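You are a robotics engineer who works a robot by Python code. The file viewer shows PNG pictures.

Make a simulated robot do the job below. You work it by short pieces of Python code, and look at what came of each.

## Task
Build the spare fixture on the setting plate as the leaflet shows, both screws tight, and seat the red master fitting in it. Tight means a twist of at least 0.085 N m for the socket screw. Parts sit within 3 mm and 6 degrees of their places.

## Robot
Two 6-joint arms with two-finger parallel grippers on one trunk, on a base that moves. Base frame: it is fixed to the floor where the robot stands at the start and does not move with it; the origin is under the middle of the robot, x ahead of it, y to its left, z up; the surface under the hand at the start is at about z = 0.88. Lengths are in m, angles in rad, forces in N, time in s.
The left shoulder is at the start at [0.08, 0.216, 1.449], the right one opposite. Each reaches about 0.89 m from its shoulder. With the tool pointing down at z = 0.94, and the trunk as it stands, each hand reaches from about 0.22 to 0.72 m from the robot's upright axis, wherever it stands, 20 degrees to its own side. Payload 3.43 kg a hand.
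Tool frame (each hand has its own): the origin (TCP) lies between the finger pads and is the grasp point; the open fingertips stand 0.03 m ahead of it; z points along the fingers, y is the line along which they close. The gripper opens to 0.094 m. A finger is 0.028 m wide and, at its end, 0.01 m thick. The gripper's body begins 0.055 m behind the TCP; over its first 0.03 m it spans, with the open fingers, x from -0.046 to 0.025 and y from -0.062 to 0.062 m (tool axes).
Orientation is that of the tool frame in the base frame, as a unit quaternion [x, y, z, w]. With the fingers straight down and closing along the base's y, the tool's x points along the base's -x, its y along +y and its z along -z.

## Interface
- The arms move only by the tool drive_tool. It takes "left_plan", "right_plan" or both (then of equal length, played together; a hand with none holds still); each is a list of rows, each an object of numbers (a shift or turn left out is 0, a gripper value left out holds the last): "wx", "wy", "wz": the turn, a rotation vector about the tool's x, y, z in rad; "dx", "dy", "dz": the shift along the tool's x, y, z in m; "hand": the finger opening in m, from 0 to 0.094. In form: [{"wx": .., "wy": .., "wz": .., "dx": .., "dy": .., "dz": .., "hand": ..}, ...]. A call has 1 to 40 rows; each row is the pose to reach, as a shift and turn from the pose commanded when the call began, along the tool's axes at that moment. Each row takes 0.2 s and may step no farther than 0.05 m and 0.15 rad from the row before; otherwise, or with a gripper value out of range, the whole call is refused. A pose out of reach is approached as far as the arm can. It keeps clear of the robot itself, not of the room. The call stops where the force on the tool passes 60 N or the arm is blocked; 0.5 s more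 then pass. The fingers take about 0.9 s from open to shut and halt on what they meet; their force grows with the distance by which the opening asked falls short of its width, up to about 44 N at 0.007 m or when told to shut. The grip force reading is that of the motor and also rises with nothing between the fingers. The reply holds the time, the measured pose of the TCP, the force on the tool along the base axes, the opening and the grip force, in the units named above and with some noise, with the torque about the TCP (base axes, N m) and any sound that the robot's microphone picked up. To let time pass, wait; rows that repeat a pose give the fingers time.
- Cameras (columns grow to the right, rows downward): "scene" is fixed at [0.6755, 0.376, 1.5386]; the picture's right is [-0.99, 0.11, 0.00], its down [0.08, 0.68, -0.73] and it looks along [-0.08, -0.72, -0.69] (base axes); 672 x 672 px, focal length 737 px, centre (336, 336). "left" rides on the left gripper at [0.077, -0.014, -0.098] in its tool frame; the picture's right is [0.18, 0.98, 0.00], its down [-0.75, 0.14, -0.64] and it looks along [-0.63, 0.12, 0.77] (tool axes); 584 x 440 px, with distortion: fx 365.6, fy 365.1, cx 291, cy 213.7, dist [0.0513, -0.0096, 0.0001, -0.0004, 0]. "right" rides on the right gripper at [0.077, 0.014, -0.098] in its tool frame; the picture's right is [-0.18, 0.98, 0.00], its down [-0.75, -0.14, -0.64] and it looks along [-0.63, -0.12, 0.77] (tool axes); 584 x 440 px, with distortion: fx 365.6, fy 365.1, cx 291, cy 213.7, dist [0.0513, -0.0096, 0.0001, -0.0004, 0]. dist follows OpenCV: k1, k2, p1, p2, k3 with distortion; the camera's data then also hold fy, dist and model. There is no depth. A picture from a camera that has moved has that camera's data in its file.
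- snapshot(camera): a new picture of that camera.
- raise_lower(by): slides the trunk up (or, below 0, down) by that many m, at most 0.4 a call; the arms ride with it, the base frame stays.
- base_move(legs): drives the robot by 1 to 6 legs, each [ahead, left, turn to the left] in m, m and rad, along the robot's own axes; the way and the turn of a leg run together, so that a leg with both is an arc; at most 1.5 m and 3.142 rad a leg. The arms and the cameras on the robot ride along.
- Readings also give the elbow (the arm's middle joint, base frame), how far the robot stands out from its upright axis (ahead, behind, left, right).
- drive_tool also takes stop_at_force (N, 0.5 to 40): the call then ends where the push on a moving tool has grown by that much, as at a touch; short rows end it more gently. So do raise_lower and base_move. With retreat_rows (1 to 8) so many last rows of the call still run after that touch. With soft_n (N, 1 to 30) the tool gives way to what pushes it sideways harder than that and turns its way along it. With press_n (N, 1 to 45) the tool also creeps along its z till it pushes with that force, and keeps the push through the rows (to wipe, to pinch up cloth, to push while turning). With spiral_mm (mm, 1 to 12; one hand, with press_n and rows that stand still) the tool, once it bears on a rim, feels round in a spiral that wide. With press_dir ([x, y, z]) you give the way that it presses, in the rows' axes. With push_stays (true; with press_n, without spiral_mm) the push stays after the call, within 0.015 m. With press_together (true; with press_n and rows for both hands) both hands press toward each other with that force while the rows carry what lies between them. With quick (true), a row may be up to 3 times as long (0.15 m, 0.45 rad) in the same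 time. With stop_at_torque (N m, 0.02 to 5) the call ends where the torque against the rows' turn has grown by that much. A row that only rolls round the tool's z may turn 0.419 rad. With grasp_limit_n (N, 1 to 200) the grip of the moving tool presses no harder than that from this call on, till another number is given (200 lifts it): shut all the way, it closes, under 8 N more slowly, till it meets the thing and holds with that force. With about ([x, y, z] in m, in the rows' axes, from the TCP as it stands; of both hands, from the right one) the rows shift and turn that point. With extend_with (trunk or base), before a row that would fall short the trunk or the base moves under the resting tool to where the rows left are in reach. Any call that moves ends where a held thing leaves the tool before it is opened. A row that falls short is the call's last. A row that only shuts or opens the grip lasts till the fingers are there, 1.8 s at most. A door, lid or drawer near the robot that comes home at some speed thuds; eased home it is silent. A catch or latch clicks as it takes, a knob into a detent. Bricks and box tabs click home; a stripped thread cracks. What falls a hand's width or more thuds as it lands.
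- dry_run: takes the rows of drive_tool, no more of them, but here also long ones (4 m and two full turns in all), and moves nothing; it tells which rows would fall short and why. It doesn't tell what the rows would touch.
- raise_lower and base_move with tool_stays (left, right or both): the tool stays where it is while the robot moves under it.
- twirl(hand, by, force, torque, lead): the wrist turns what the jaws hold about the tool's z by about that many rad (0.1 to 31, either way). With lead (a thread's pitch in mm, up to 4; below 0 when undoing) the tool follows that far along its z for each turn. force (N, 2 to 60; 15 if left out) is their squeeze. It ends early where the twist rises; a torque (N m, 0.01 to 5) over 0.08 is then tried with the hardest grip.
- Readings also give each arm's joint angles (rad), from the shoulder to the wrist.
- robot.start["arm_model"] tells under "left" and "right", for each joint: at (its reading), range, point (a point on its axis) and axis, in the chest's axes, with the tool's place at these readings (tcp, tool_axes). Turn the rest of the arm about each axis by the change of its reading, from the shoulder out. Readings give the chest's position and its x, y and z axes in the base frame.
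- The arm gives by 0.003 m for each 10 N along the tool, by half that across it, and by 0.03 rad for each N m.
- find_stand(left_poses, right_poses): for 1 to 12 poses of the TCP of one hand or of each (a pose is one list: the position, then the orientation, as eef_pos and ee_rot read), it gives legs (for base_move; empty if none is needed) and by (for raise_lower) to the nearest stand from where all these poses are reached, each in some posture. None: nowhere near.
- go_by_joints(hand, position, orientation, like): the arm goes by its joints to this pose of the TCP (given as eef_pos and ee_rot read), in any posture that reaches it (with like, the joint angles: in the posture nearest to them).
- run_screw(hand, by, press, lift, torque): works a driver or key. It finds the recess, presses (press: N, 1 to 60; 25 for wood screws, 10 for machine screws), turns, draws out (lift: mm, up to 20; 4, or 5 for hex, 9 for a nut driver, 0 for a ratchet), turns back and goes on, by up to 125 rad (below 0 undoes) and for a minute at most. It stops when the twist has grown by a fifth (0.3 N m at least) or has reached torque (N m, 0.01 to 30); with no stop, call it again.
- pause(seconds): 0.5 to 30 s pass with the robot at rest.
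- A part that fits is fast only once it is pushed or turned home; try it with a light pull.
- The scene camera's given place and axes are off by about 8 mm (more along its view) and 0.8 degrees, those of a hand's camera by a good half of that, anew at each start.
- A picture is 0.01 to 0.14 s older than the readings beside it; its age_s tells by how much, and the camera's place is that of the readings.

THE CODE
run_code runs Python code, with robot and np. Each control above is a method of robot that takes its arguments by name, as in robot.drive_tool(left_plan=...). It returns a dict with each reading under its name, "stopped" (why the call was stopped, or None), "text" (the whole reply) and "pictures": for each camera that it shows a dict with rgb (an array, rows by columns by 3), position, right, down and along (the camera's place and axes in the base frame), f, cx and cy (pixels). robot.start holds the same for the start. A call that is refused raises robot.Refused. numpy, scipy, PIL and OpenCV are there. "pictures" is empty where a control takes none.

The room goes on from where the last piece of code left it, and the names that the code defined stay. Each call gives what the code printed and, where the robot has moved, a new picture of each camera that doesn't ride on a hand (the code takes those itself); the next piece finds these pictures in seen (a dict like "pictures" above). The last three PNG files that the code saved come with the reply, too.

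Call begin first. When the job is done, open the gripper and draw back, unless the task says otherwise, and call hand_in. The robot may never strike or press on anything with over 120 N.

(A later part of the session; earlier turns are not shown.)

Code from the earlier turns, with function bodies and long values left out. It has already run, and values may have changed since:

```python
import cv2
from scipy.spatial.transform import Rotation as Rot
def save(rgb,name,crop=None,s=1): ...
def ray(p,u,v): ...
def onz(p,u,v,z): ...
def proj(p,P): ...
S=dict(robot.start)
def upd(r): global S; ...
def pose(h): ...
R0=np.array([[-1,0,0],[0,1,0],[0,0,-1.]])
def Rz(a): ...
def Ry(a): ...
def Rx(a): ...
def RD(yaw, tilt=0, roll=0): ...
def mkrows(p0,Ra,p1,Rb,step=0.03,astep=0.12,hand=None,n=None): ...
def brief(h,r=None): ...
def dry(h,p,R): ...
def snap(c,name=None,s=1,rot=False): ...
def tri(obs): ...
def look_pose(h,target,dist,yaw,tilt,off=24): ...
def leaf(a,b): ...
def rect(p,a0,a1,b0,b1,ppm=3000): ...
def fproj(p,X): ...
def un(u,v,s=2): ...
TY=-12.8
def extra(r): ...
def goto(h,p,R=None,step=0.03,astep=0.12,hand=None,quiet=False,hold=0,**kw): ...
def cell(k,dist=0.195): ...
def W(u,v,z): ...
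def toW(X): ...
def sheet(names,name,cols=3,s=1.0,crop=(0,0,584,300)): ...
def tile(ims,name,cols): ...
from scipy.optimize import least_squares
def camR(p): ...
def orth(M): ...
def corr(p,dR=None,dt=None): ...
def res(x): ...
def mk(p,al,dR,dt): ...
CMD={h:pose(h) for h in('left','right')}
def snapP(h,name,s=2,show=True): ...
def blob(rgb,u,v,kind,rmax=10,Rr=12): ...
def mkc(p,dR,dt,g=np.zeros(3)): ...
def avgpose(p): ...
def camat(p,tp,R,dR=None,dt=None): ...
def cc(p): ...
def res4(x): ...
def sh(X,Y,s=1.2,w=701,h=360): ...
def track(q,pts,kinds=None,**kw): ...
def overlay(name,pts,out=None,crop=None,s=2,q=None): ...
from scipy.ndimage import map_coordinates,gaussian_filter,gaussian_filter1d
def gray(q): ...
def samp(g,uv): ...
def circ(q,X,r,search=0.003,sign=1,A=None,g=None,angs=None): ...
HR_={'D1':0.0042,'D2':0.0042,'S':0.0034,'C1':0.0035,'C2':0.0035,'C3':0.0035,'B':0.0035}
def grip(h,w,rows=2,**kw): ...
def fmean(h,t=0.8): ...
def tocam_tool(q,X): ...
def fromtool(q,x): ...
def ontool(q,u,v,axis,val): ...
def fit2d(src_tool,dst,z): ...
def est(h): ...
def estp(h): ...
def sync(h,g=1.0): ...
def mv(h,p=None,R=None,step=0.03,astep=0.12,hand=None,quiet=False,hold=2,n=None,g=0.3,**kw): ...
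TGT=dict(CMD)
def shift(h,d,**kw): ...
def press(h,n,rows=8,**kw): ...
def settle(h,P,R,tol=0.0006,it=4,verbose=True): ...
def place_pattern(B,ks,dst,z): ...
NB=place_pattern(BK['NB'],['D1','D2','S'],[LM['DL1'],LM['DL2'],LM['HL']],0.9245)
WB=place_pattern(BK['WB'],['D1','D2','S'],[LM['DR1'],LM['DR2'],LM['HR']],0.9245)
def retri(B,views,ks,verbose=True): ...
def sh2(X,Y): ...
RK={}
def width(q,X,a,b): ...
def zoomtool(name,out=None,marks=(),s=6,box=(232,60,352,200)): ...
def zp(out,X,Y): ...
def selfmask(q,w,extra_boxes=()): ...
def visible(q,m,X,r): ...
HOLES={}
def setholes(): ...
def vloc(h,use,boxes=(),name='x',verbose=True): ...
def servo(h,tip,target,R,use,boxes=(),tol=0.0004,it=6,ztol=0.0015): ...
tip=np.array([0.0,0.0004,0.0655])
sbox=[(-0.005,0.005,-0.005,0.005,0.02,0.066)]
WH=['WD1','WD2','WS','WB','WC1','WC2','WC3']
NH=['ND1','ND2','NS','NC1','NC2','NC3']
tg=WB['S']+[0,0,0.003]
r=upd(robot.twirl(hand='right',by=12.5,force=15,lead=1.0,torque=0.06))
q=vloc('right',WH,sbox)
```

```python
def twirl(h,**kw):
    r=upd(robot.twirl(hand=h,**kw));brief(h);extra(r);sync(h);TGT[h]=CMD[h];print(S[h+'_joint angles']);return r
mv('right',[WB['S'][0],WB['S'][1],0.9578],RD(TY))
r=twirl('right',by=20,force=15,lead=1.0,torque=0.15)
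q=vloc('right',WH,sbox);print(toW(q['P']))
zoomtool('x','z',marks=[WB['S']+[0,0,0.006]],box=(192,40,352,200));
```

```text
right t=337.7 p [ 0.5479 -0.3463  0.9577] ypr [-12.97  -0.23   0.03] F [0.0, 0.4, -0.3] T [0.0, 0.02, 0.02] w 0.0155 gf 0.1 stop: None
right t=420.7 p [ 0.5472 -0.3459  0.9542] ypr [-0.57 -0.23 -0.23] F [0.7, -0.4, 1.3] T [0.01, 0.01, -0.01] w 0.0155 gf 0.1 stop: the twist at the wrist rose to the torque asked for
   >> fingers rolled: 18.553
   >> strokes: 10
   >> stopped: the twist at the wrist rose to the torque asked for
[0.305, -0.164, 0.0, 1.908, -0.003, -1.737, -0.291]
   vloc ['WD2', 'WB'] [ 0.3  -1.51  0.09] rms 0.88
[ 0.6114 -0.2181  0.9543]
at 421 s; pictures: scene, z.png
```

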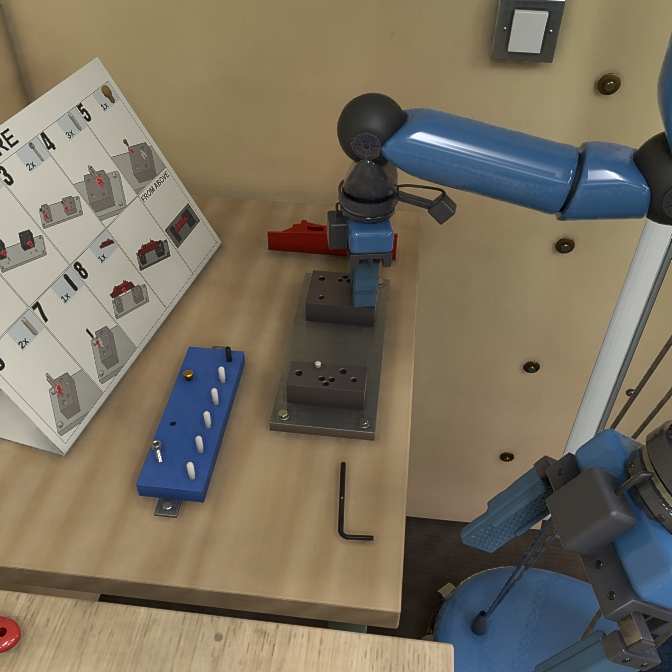

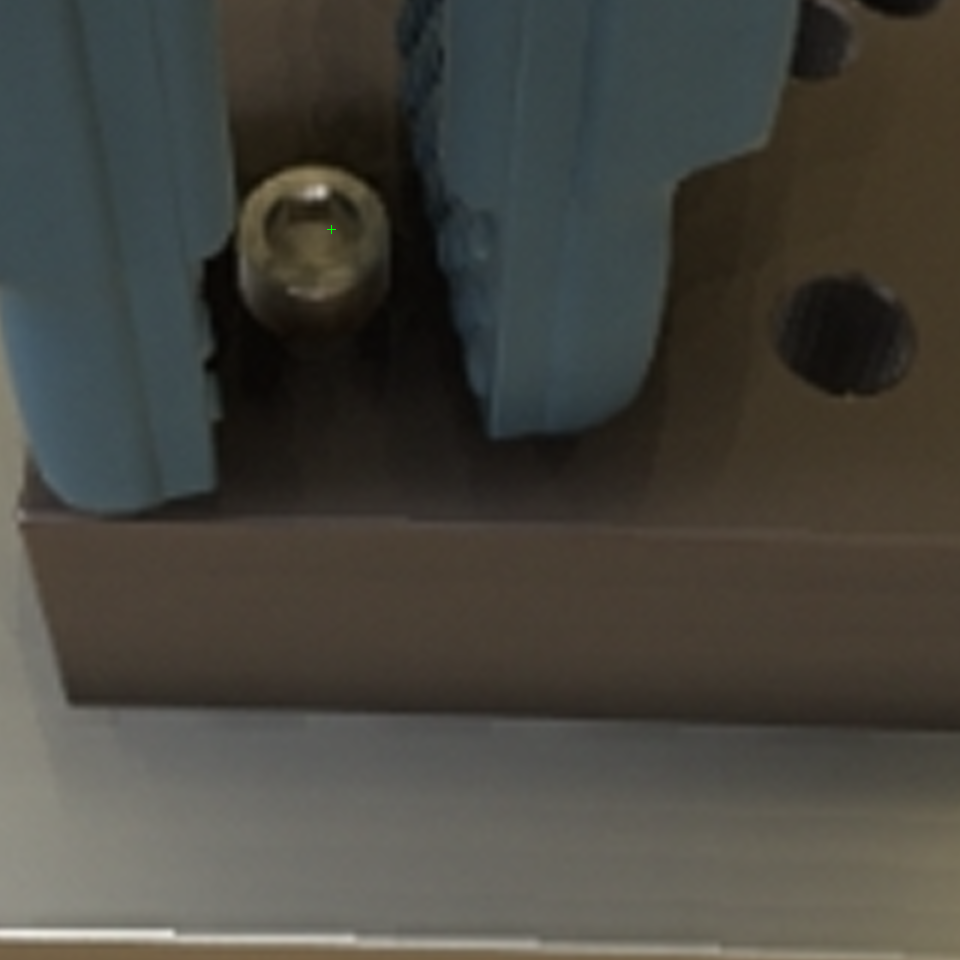

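```python
def ft(h,n=5):
    F=[];T=[]
    for i in range(n):
        upd(robot.pause(seconds=0.5));F.append(S[h+'_mean force']);T.append(S[h+'_wrist_torque'])
    return np.mean(F,0),np.mean(T,0)
def tight_test(h,B,lim=0.14,steps=10,da=1.5):
    q=vloc(h,WH+NH,sbox);print('TCP',toW(q['P']))
    a=zoomtool('x','z',box=(262,130,332,190),s=8)
    F0,T0=ft(h);print('zero',F0,T0)
    grip(h,0.0,grasp_limit_n=200)
    F,T=ft(h,3);print('gripped',F,T)
    R1=CMD[h][1]
    for i in range(1,steps+1):
        mv(h,CMD[h][0],Rz(-da*i)@R1,quiet=True,g=0,hold=1)
        F,T=ft(h,4);print(i*da,np.round(F,1),np.round(T-T0,3),'yaw',round(Rot.from_matrix(pose(h)[1]@R0.T).as_euler('ZYX',degrees=True)[0],1))
        if (T-T0)[2]>lim: break
    grip(h,0.018)
    mv(h,CMD[h][0],R1,quiet=True,g=0)
    snapP(h,'x',show=False);b=zoomtool('x','z',box=(262,130,332,190),s=8)
    save(np.hstack([a,b]),'z')
mv('right',[WB['S'][0],WB['S'][1],0.9562],RD(TY));settle('right',[WB['S'][0],WB['S'][1],0.9562],RD(TY),it=2)
tight_test('right',WB)
```

```text
right t=421.6 p [ 0.545  -0.3451  0.9563] ypr [-12.97  -0.27  -0.32] F [-0.1, 0.0, 0.0] T [0.03, -0.01, -0.01] w 0.0155 gf 0.0 stop: None
  err mm [ 2.13 -1.57 -0.58] deg [0.31 0.16 0.11]
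  err mm [ 0.04  0.17 -0.78] deg [-0.3  -0.24  0.12]
  err mm [ 0.89  0.11 -0.5 ] deg [-0.2   0.23 -0.4 ]
   no holes
TCP [ 0.6102 -0.2177  0.9567]
zero [-0.03   0.1   -0.102] [0.01  0.01  0.008]
right t=426.6 p [ 0.5472 -0.3471  0.9579] ypr [-12.4   -0.2    0.25] F [0.2, -0.3, 0.6] T [0.03, -0.01, 0.0] w 0.0085 gf 44.2 stop: None
gripped [-0.1467  0.8567  0.24  ] [ 0.0167  0.0067 -0.0033]
1.5 [0.1 3.2 0. ] [ 0.02  -0.005 -0.016] yaw -14.0
3.0 [ 2.  3. -0.] [ 0.05  -0.05  -0.016] yaw -15.6
4.5 [ 0.2  3.2 -0.2] [ 0.03  -0.042 -0.016] yaw -17.2
6.0 [ 0.2  5.4 -0. ] [ 0.098 -0.03   0.017] yaw -18.5
7.5 [0.6 5.4 0.1] [ 0.128 -0.02  -0.028] yaw -20.1
9.0 [0.4 7.4 0.2] [ 0.178 -0.02  -0.048] yaw -21.6
10.5 [0.1 5.3 0. ] [ 0.135 -0.01  -0.046] yaw -23.1
12.0 [ 0.7  7.2 -0. ] [ 0.152 -0.058  0.012] yaw -24.5
13.5 [0.3 5.1 0.1] [0.16  0.03  0.012] yaw -26.0
15.0 [0.4 4.9 0.2] [0.162 0.022 0.022] yaw -27.3
right t=454.6 p [ 0.547  -0.3486  0.9567] ypr [-27.29   0.05   0.22] F [-1.2, 0.0, -0.3] T [-0.03, 0.04, 0.04] w 0.0177 gf 0.1 stop: None
at 456 s; pictures: scene, z.png
```

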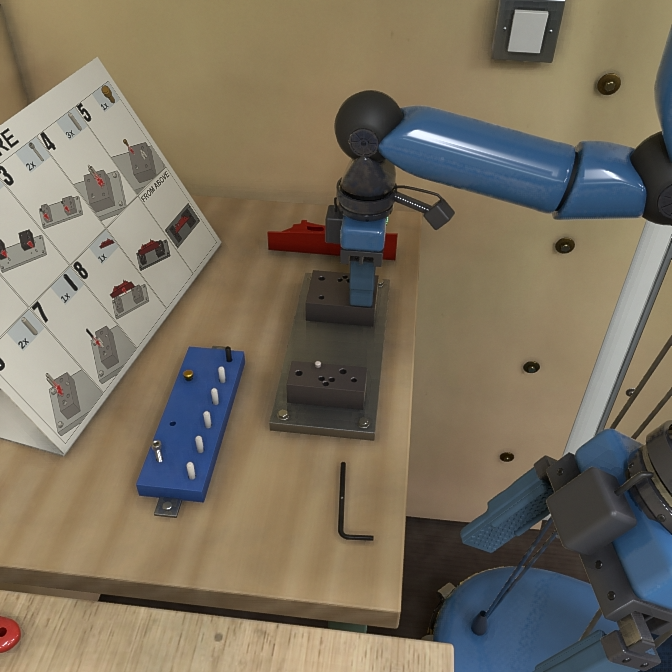

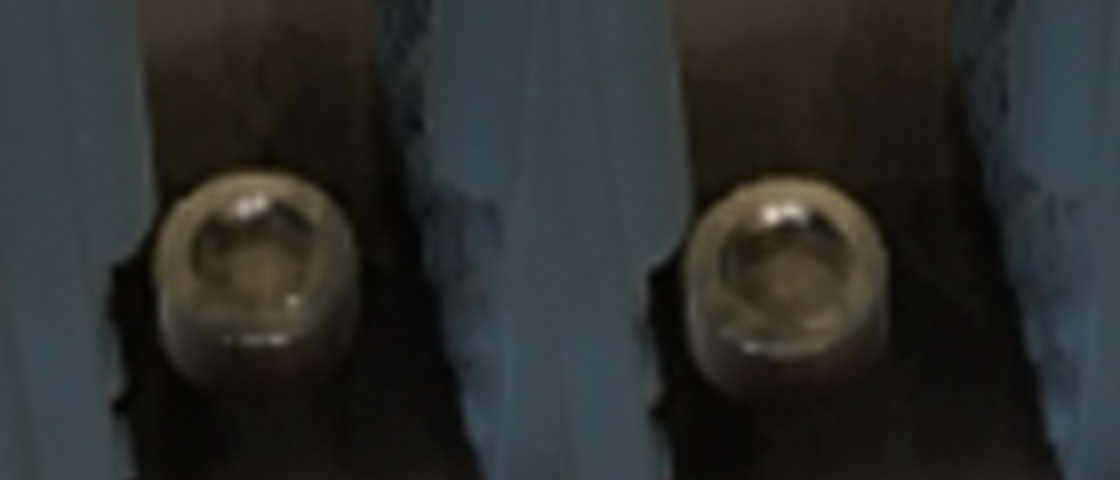

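```python
P1=[WB['S'][0],WB['S'][1],0.9562]
mv('right',P1,RD(TY));settle('right',P1,RD(TY),it=3,tol=0.0005)
r=twirl('right',by=8,force=20,lead=0.05,torque=0.15)
q=vloc('right',WH,sbox);print(toW(q['P']))
zoomtool('x','z',marks=[WB['S']+[0,0,0.006]],box=(192,40,352,200));
```

```text
right t=456.4 p [ 0.5486 -0.3486  0.9564] ypr [-12.74   0.03   0.23] F [-0.6, -0.6, -0.2] T [0.04, 0.02, -0.02] w 0.0177 gf 0.0 stop: None
  err mm [-1.2   1.29  0.16] deg [-0.22 -0.05 -0.06]
  err mm [-0.88  0.03 -0.09] deg [ 0.34 -0.19 -0.05]
  err mm [ 0.93  0.92 -0.61] deg [-0.11  0.2   0.01]
  err mm [ 0.6   0.77 -0.59] deg [-0.03  0.16 -0.  ]
right t=470.8 p [ 0.5461 -0.345   0.958 ] ypr [-55.54  -0.31  -0.1 ] F [-0.3, -1.0, 1.0] T [0.01, 0.02, 0.05] w 0.0157 gf 0.0 stop: the twist at the wrist rose to the torque asked for
   >> fingers rolled: 0.559
   >> strokes: 2
   >> stopped: the twist at the wrist rose to the torque asked for
[0.304, -0.162, 0.0, 1.911, -0.003, -1.747, 0.668]
   vloc ['WC1'] [ 0.68 -1.01  0.46] rms 0.7
[ 0.6105 -0.2172  0.9576]
at 471 s; pictures: scene, z.png
```

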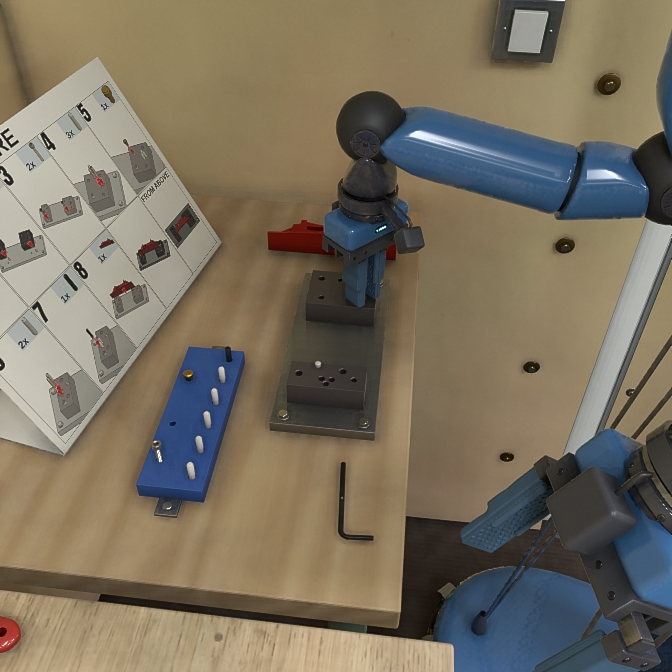

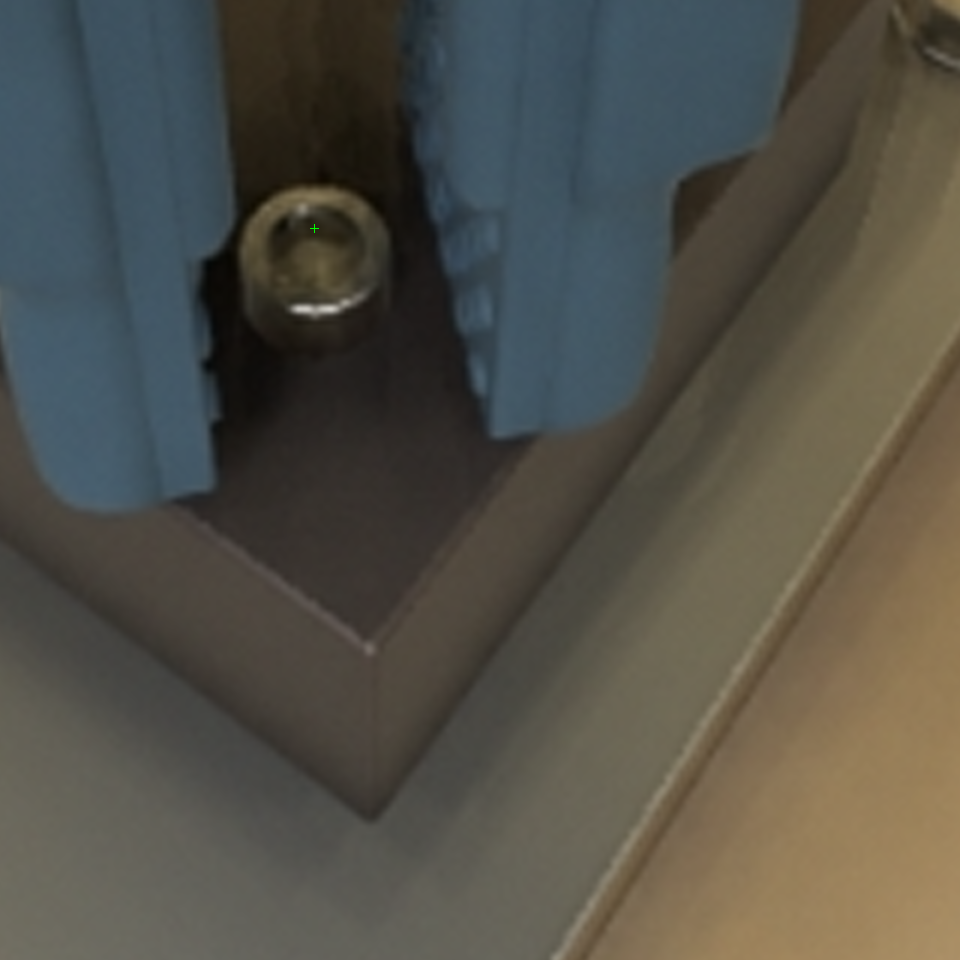

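```python
mv('right',P1,RD(TY));settle('right',P1,RD(TY),it=3,tol=0.0005)
tight_test('right',WB,steps=14)
```

```text
right t=472.7 p [ 0.5477 -0.3478  0.9582] ypr [-12.63  -0.23   0.03] F [-0.4, 0.1, -1.1] T [0.0, 0.0, 0.01] w 0.0157 gf 0.1 stop: None
  err mm [ 0.09  0.72 -1.33] deg [ 0.04  0.19 -0.17]
  err mm [-1.16 -0.21 -0.35] deg [ 0.07  0.23 -0.14]
  err mm [-0.04  0.6   0.32] deg [ 0.03 -0.25 -0.19]
  err mm [-0.38  0.49  0.32] deg [-0.02 -0.33  0.39]
   no holes
TCP [ 0.6115 -0.2181  0.9559]
zero [ 0.066 -0.008  0.006] [ 0.002 -0.004 -0.004]
right t=478.5 p [ 0.5478 -0.3461  0.9558] ypr [-13.1    0.23  -0.03] F [0.0, 1.6, 0.1] T [0.02, -0.01, 0.03] w 0.0088 gf 44.7 stop: None
gripped [0.07 2.12 0.  ] [0.04   0.0067 0.0267]
1.5 [0.1 3.4 0.1] [0.056 0.024 0.056] yaw -14.5
3.0 [-0.1  0.3  0.6] [-0.02   0.024  0.059] yaw -16.0
4.5 [ 0.2  2.9 -0.1] [0.063 0.012 0.079] yaw -17.5
6.0 [-0.   0.   0.7] [0.006 0.006 0.059] yaw -18.8
7.5 [-0.1 -0.1  0.7] [-0.017  0.004  0.054] yaw -20.1
9.0 [ 2.4 -0.5  0.7] [-0.012 -0.028  0.037] yaw -22.0
10.5 [-1.   0.5 -3.2] [0.018 0.014 0.057] yaw -23.4
12.0 [-0.8  0.8 -3.7] [0.033 0.009 0.042] yaw -24.8
13.5 [-1.6 -2.2 -3.3] [-0.032 -0.006  0.039] yaw -26.3
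15.0 [-1.5 -2.3  0.2] [-0.032  0.026  0.042] yaw -27.9
16.5 [-1.4 -2.3  0. ] [-0.044  0.036  0.069] yaw -29.3
18.0 [ 0.4 -2.6  0.1] [-0.08  -0.001  0.049] yaw -30.7
19.5 [ 0.9 -2.5 -0.1] [-0.07  -0.006  0.057] yaw -32.3
21.0 [-1.2 -2.7 -0.1] [-0.064  0.006 -0.016] yaw -34.2
right t=517.2 p [ 0.548  -0.347   0.9564] ypr [-34.19   0.08  -0.14] F [-0.2, -0.1, -0.1] T [-0.01, -0.02, 0.02] w 0.0177 gf 0.0 stop: None
at 519 s; pictures: scene, z.png
```

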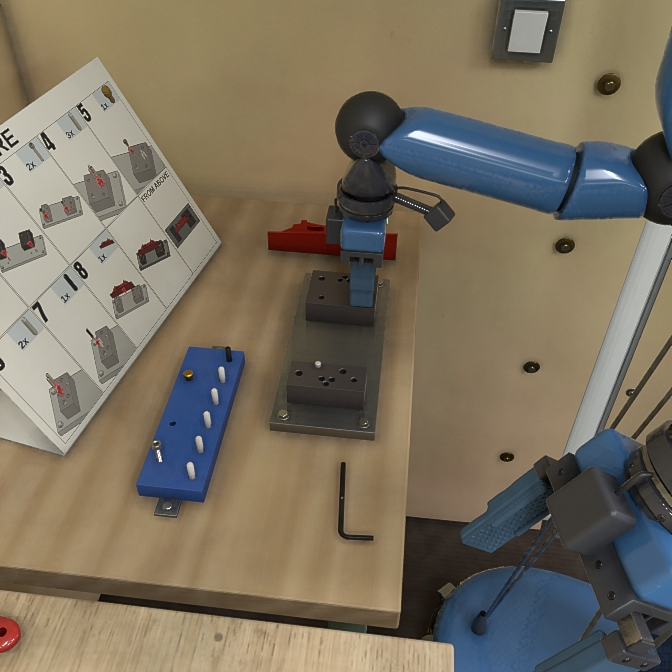

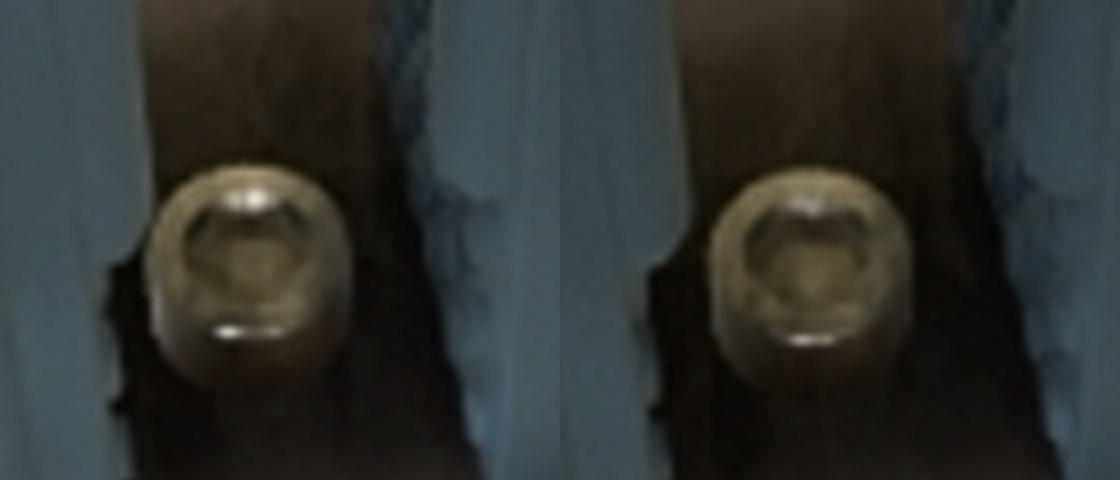

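```python
shift('right',[0,0,0.05],quiet=True)
Ps=RK['S1'].copy();Ps[2]=0.9265
mv('right',W(0.72,-0.08,1.0),RD(TY),hand=0.03,quiet=True)
Ph=Ps+[0,0,0.036]
mv('right',Ph+[0,0,0.02],RD(TY),quiet=True)
mv('right',Ph,RD(TY));settle('right',Ph,RD(TY),it=2)
snapP('right','g3',show=False);q=cc('g3');zoomtool('g3',marks=[Ps,RK['S1b'],fromtool(q,[0,0,0.036])]);
```

```text
right t=525.0 p [ 0.793  -0.1318  0.9638] ypr [-12.63   0.03   0.23] F [-0.2, 0.1, 1.1] T [0.02, -0.01, 0.0] w 0.0296 gf 0.0 stop: None
  err mm [-0.23  1.04 -0.9 ] deg [-0.19  0.02 -0.18]
  err mm [-0.3   0.56  0.35] deg [-0.17  0.01 -0.16]
  err mm [-0.52  0.61  0.2 ] deg [-0.18  0.02 -0.16]
at 526 s; pictures: scene, g3.png
```

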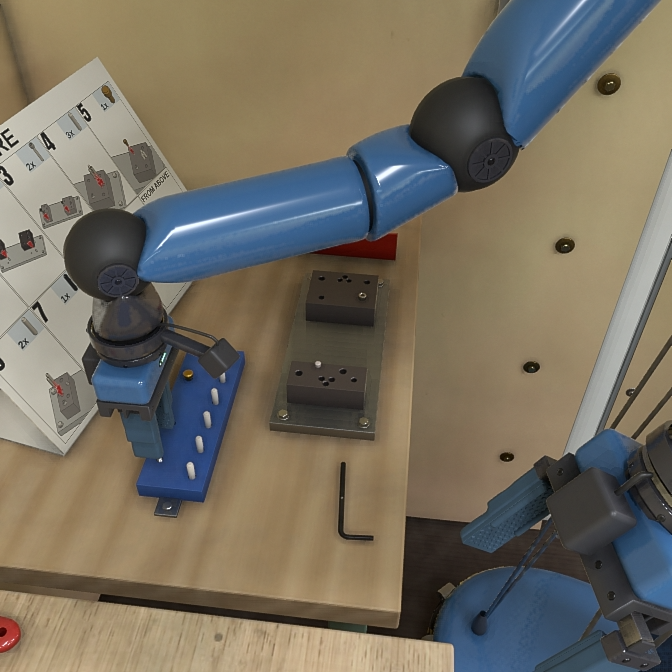

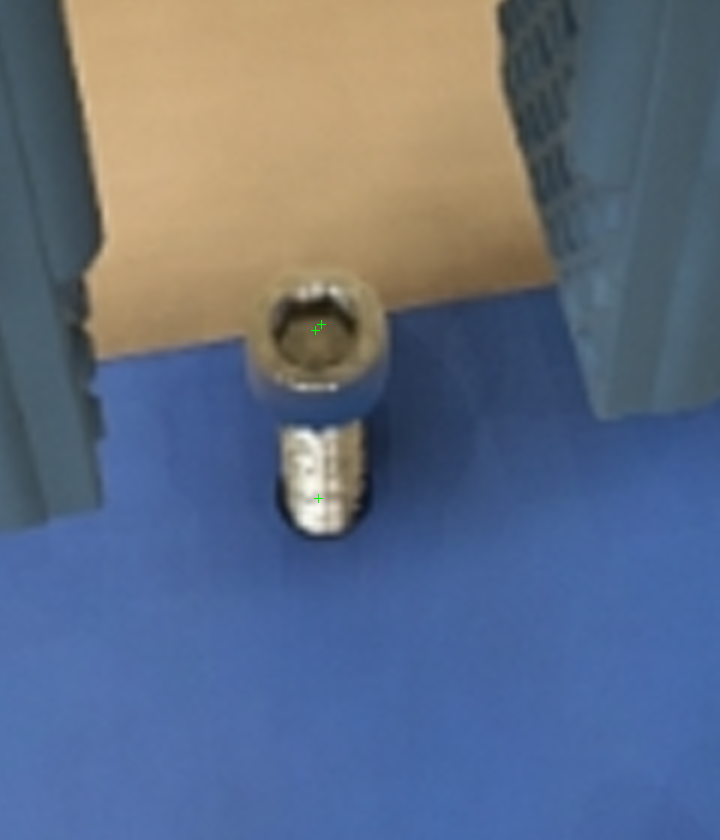

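```python
X=onz(q,*zp('g3',316,329),0.9265);print(toW(X))
Pg=np.array([X[0],X[1],0.950])
mv('right',Pg,step=0.003,stop_at_force=5);settle('right',Pg,RD(TY),it=2)
grip('right',0.0,grasp_limit_n=25)
Pg,Rg=estp('right');print(toW(Pg))
r=shift('right',[0,0,0.03],step=0.003,g=0)
snapP('right','g5',show=False);zoomtool('g5',box=(232,20,352,200));
shift('right',[0,0,0.03],quiet=True)
tip=np.array([0.0,0.0004,Pg[2]-0.9265+0.041]);print(tip)
tg=NB['S']+[0,0,0.003]
mv('right',tg-RD(TY)@tip+[0,0,0.018],RD(TY),quiet=True)
mv('right',tg-RD(TY)@tip+[0,0,0.001],RD(TY),quiet=True)
q,d=servo('right',tip,tg,RD(TY),NH,sbox)
zoomtool('x','z',marks=[NB['S']],box=(192,40,352,200));
```

```text
[0.8026 0.0478 0.9265]
right t=528.0 p [ 0.7935 -0.1296  0.9478] ypr [-13.1    0.09  -0.24] F [-0.9, 0.0, -0.3] T [-0.01, -0.04, 0.05] w 0.0296 gf 0.1 stop: None
  err mm [ 0.88 -1.07  2.31] deg [ 0.17 -0.17  0.28]
  err mm [-1.39  0.63  0.33] deg [ 0.17 -0.1   0.25]
  err mm [ 0.58  0.56 -0.24] deg [ 0.2  -0.1   0.33]
right t=531.3 p [ 0.7924 -0.1305  0.9504] ypr [-12.52   0.09  -0.24] F [-0.6, -0.4, 0.2] T [-0.02, 0.02, 0.02] w 0.0089 gf 24.1 stop: None
[0.8018 0.0478 0.9509]
right t=533.8 p [ 0.7951 -0.131   0.9806] ypr [-12.52   0.09  -0.24] F [-0.2, -0.1, -0.5] T [-0.02, 0.02, 0.01] w 0.0089 gf 24.8 stop: None
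[0.     0.0004 0.0654]
   no holes
  tip err mm [-0.9   0.77  1.07] deg [ 0.09  0.11 -0.17]
   no holes
  tip err mm [-0.16  1.81 -0.32] deg [ 0.14  0.23 -0.22]
   no holes
  tip err mm [ 1.9  -0.63 -0.6 ] deg [ 0.1   0.16 -0.23]
   no holes
  tip err mm [-1.57 -0.47 -0.69] deg [ 0.14  0.13 -0.18]
   no holes
  tip err mm [-0.69 -0.7   0.31] deg [ 0.16  0.2  -0.24]
   no holes
  tip err mm [-0.67 -0.64  0.37] deg [ 0.16  0.2  -0.24]
   no holes
  tip err mm [-0.73 -0.65  0.32] deg [ 0.16  0.2  -0.24]
at 542 s; pictures: scene, g5.png, z.png
```

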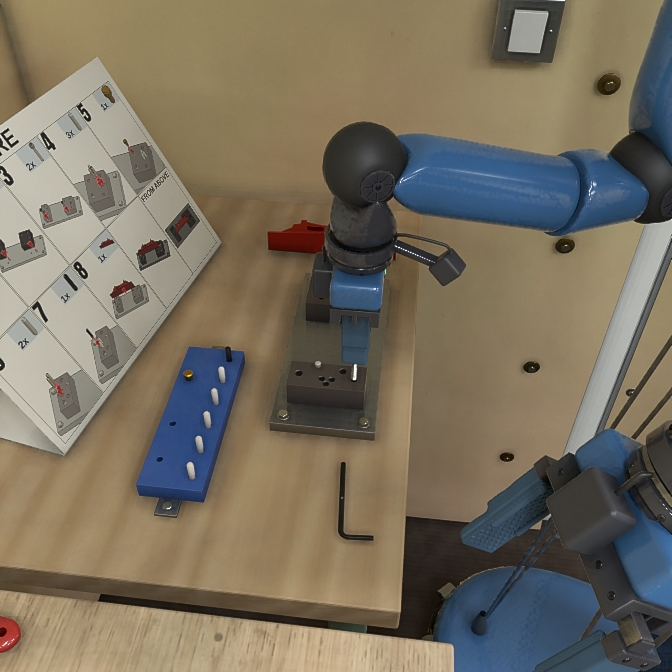

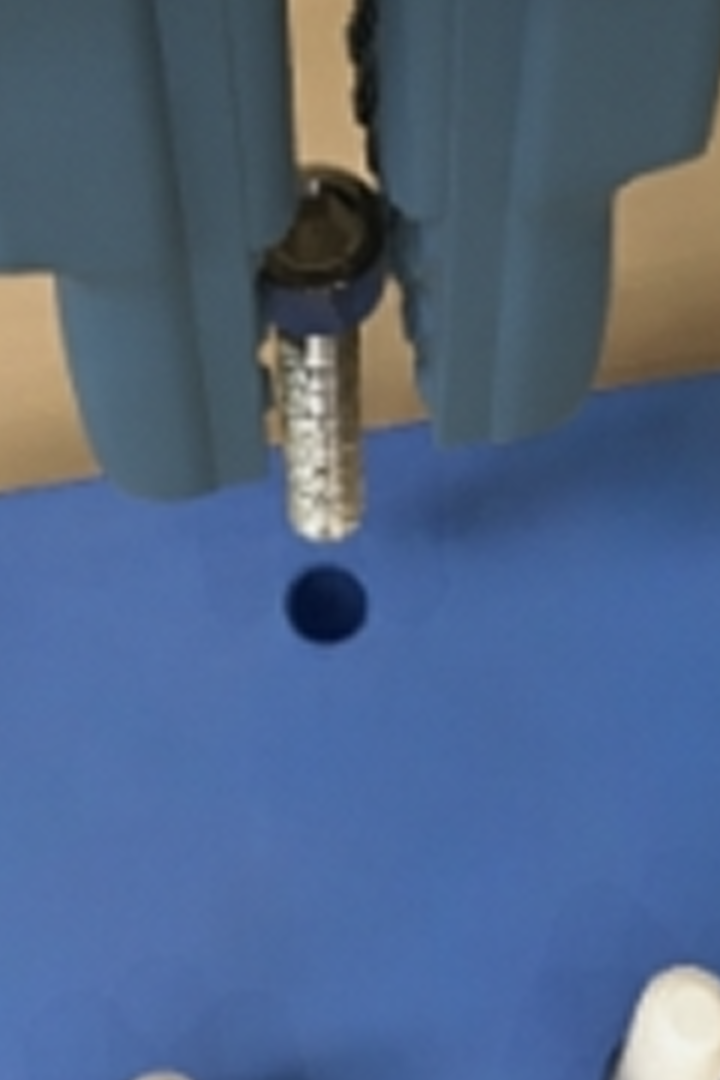

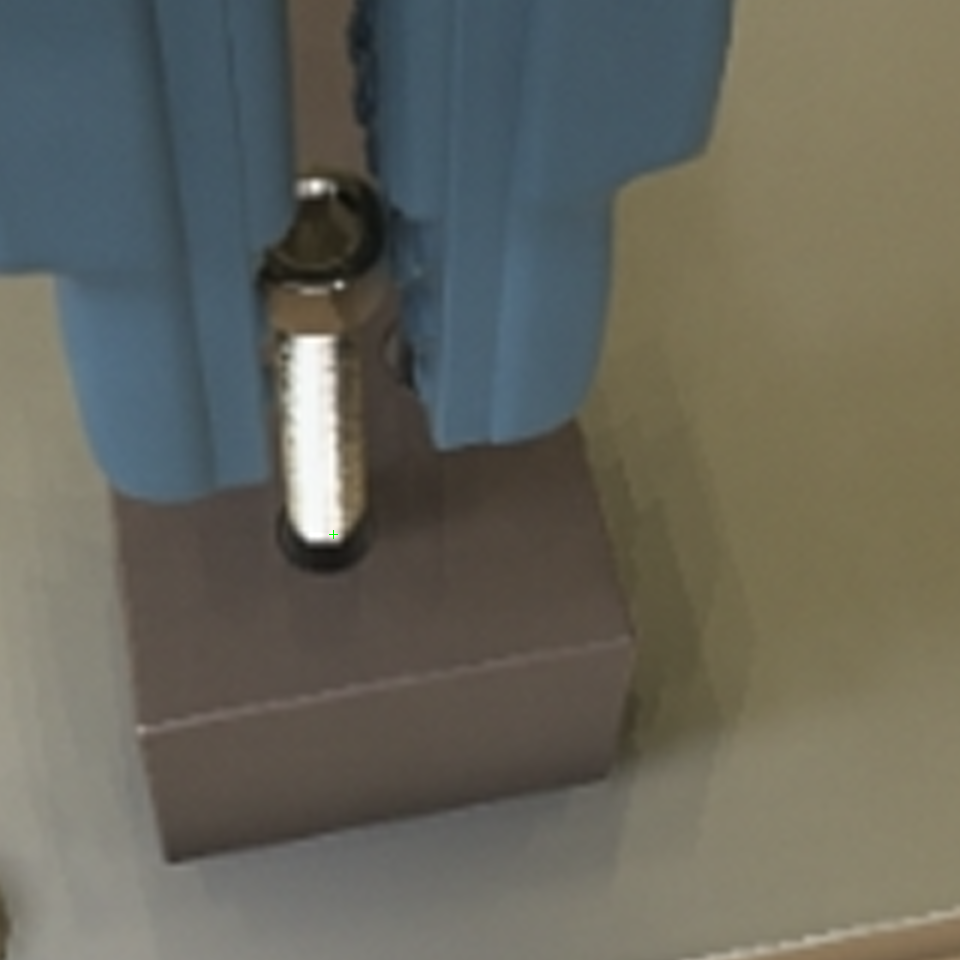

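```python
r=shift('right',[0,0,-0.036],step=0.001,stop_at_force=5,hold=0)
print(fmean('right'),S['right_wrist_torque']);q=est('right');print(toW(q['P']),toW(fromtool(q,tip)))
zoomtool('x','z0',marks=[NB['S']],box=(192,40,352,200));
if fromtool(q,tip)[2]<0.8965:
    grip('right',0.018)
    P1=[NB['S'][0],NB['S'][1],0.9603]
    mv('right',P1,RD(TY));settle('right',P1,RD(TY),it=3,tol=0.0005)
    r=twirl('right',by=25,force=15,lead=1.0,torque=0.06)
    q=est('right');print(toW(q['P']))
    zoomtool('x','z',marks=[NB['S']+[0,0,0.006]],box=(192,40,352,200));
```

```text
right t=549.6 p [ 0.5738 -0.2036  0.9595] ypr [-12.63  -0.23   0.03] F [-0.1, -1.0, 4.2] T [0.0, 0.0, 0.02] w 0.0088 gf 24.0 stop: None
[-0.09 -0.01  3.28] [0.02, 0.04, -0.04]
[ 0.6053 -0.071   0.9595] [ 0.6056 -0.0706  0.894 ]
right t=551.4 p [ 0.5753 -0.2034  0.9589] ypr [-12.63  -0.24  -0.09] F [-0.4, 0.0, 0.8] T [0.06, -0.02, 0.0] w 0.0179 gf 0.0 stop: None
right t=552.1 p [ 0.5755 -0.2034  0.9601] ypr [-12.63  -0.24  -0.09] F [0.2, -0.6, 0.2] T [-0.02, -0.04, -0.05] w 0.0179 gf 0.1 stop: None
  err mm [0.24 0.17 0.03] deg [ 0.11  0.16 -0.23]
right t=618.6 p [ 0.5753 -0.2031  0.9564] ypr [-144.47   -0.54    0.55] F [0.0, 0.1, -0.4] T [-0.01, 0.0, -0.01] w 0.0165 gf 0.0 stop: None
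   >> fingers rolled: 21.118
   >> strokes: 8
[-0.176, -0.105, 0.0, 1.855, -0.012, -1.756, 2.698]
[ 0.6061 -0.0711  0.9569]
at 619 s; pictures: scene, z0.png, z.png
```

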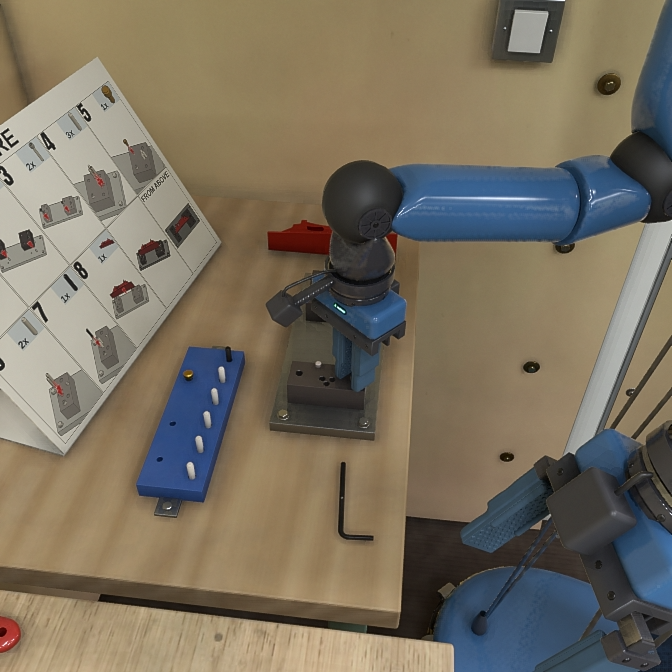

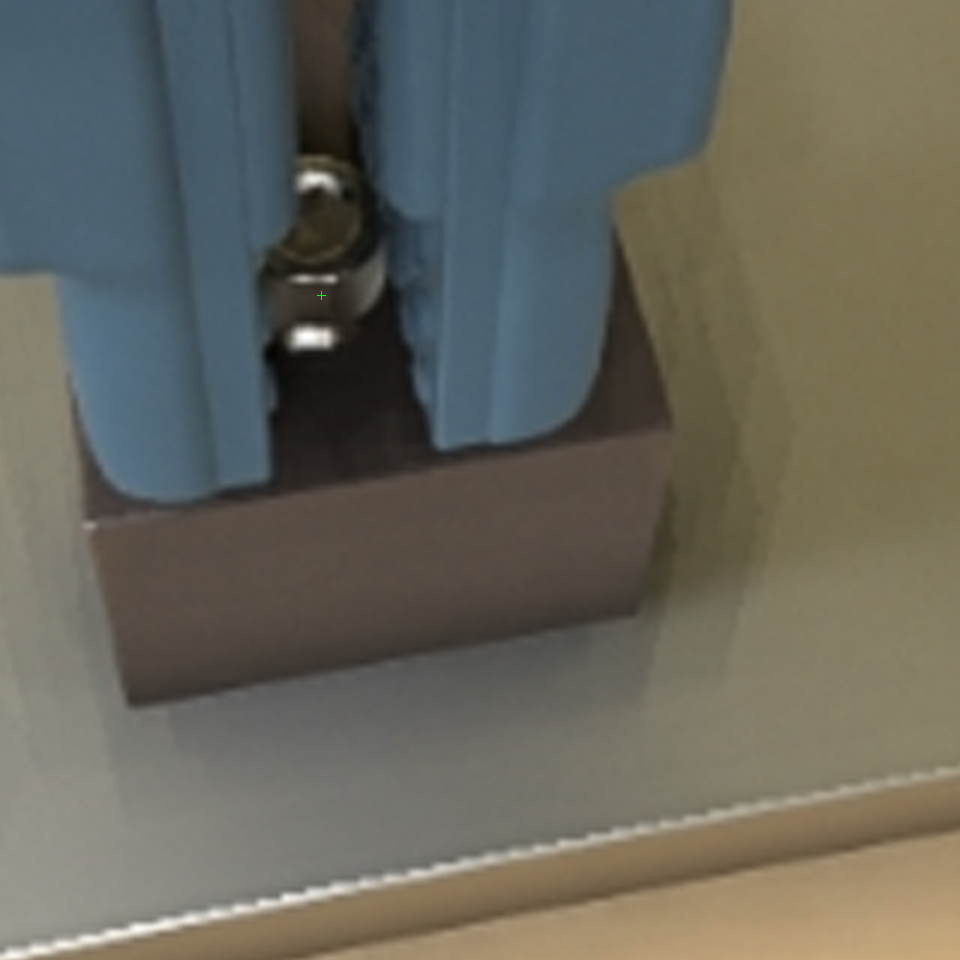

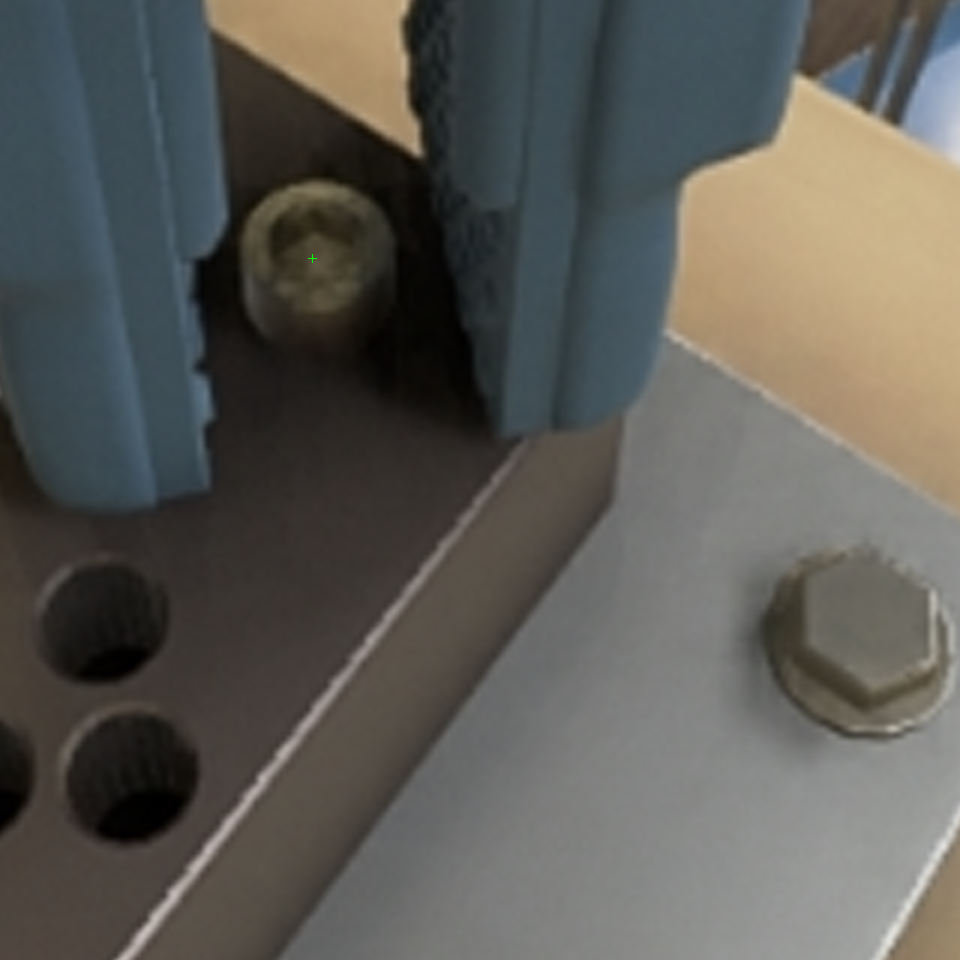

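```python
P1=[NB['S'][0],NB['S'][1],0.9568]
mv('right',P1,RD(TY));settle('right',P1,RD(TY),it=3,tol=0.0005)
r=twirl('right',by=16,force=20,lead=0.3,torque=0.15)
q=est('right');print(toW(q['P']))
zoomtool('x','z',marks=[NB['S']+[0,0,0.006]],box=(192,40,352,200));
```

```text
right t=623.1 p [ 0.5761 -0.2039  0.9577] ypr [-12.63   0.05   0.46] F [0.2, -0.6, 0.2] T [-0.01, -0.01, -0.01] w 0.0165 gf 0.1 stop: None
  err mm [-0.28  0.42 -1.16] deg [-0.41  0.09 -0.11]
  err mm [-0.15 -0.07 -0.93] deg [ 0.14  0.1  -0.05]
right t=689.2 p [ 0.5756 -0.2041  0.9568] ypr [-14.48   0.43  -0.29] F [0.4, -0.3, 0.0] T [0.01, -0.02, 0.01] w 0.0162 gf 0.0 stop: the twist at the wrist rose to the torque asked for
   >> fingers rolled: 15.725
   >> strokes: 8
   >> stopped: the twist at the wrist rose to the torque asked for
[-0.169, -0.101, 0.0, 1.848, -0.002, -1.756, 0.426]
[ 0.6067 -0.0712  0.9564]
at 689 s; pictures: scene, z.png
```

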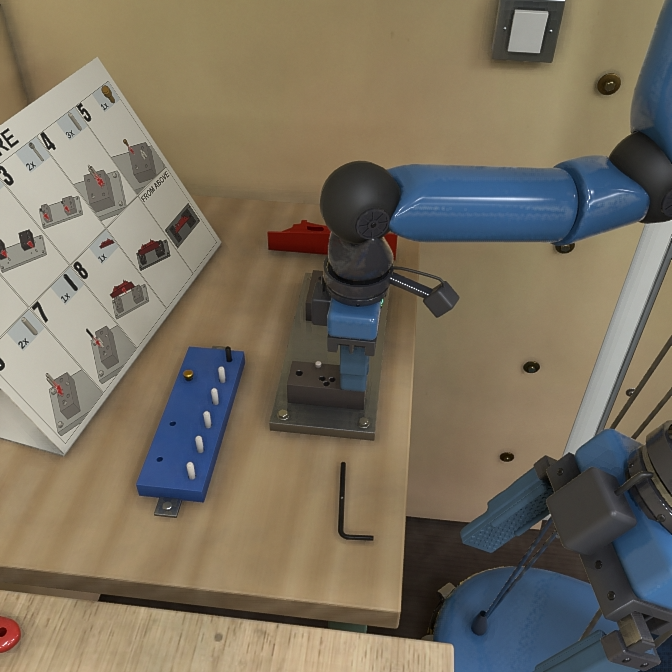

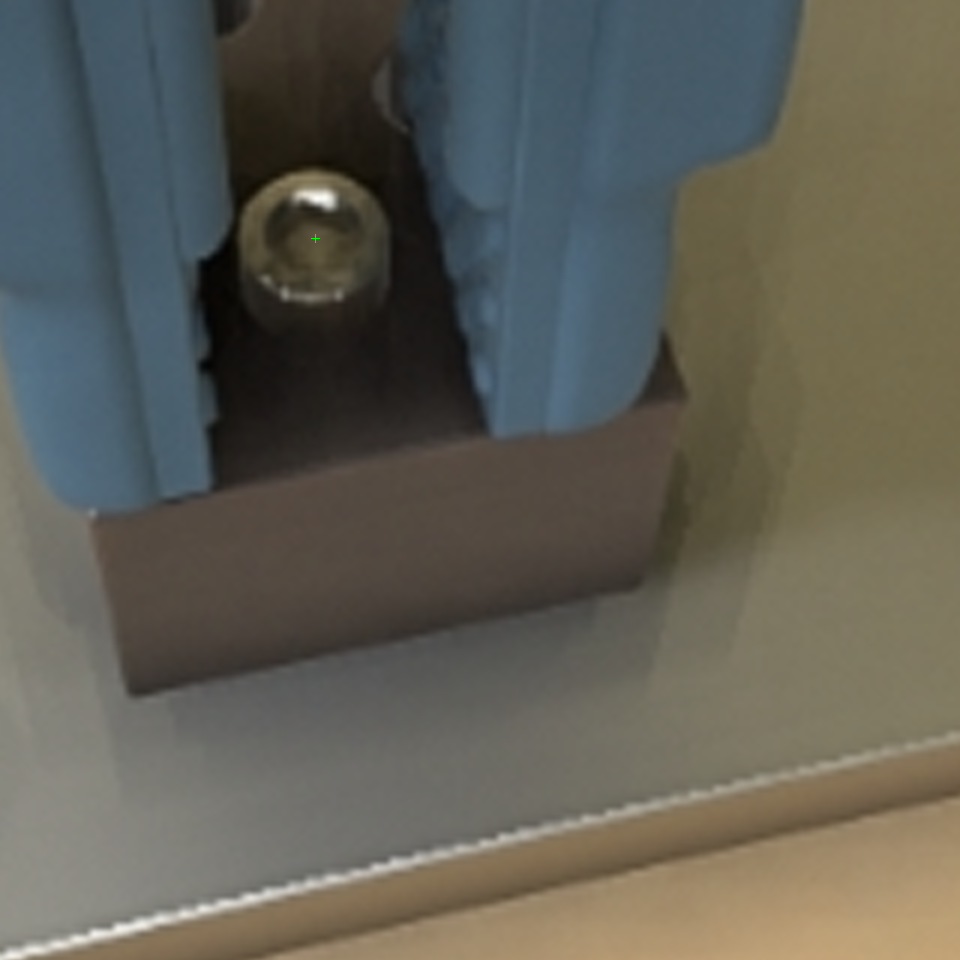

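```python
shift('right',[0,0,0.04],quiet=True,hand=0.094)
views=dict(m0=(0.605,0.065,0.965,0),m1=(0.605,0.06,0.965,80),m2=(0.605,0.075,0.97,-80))
mv('right',W(0.61,0.04,0.99),RD(TY),quiet=True)
for n,(u,v,z,yaw) in views.items():
    mv('right',W(u,v,z),RD(TY+yaw),hold=3,astep=0.14,quiet=True,hand=0.094);snapP('right',n,show=False)
sheet(list(views),'sh1',1,2,crop=(0,0,584,240))
```

```text
at 700 s; pictures: scene, sh1.png
```

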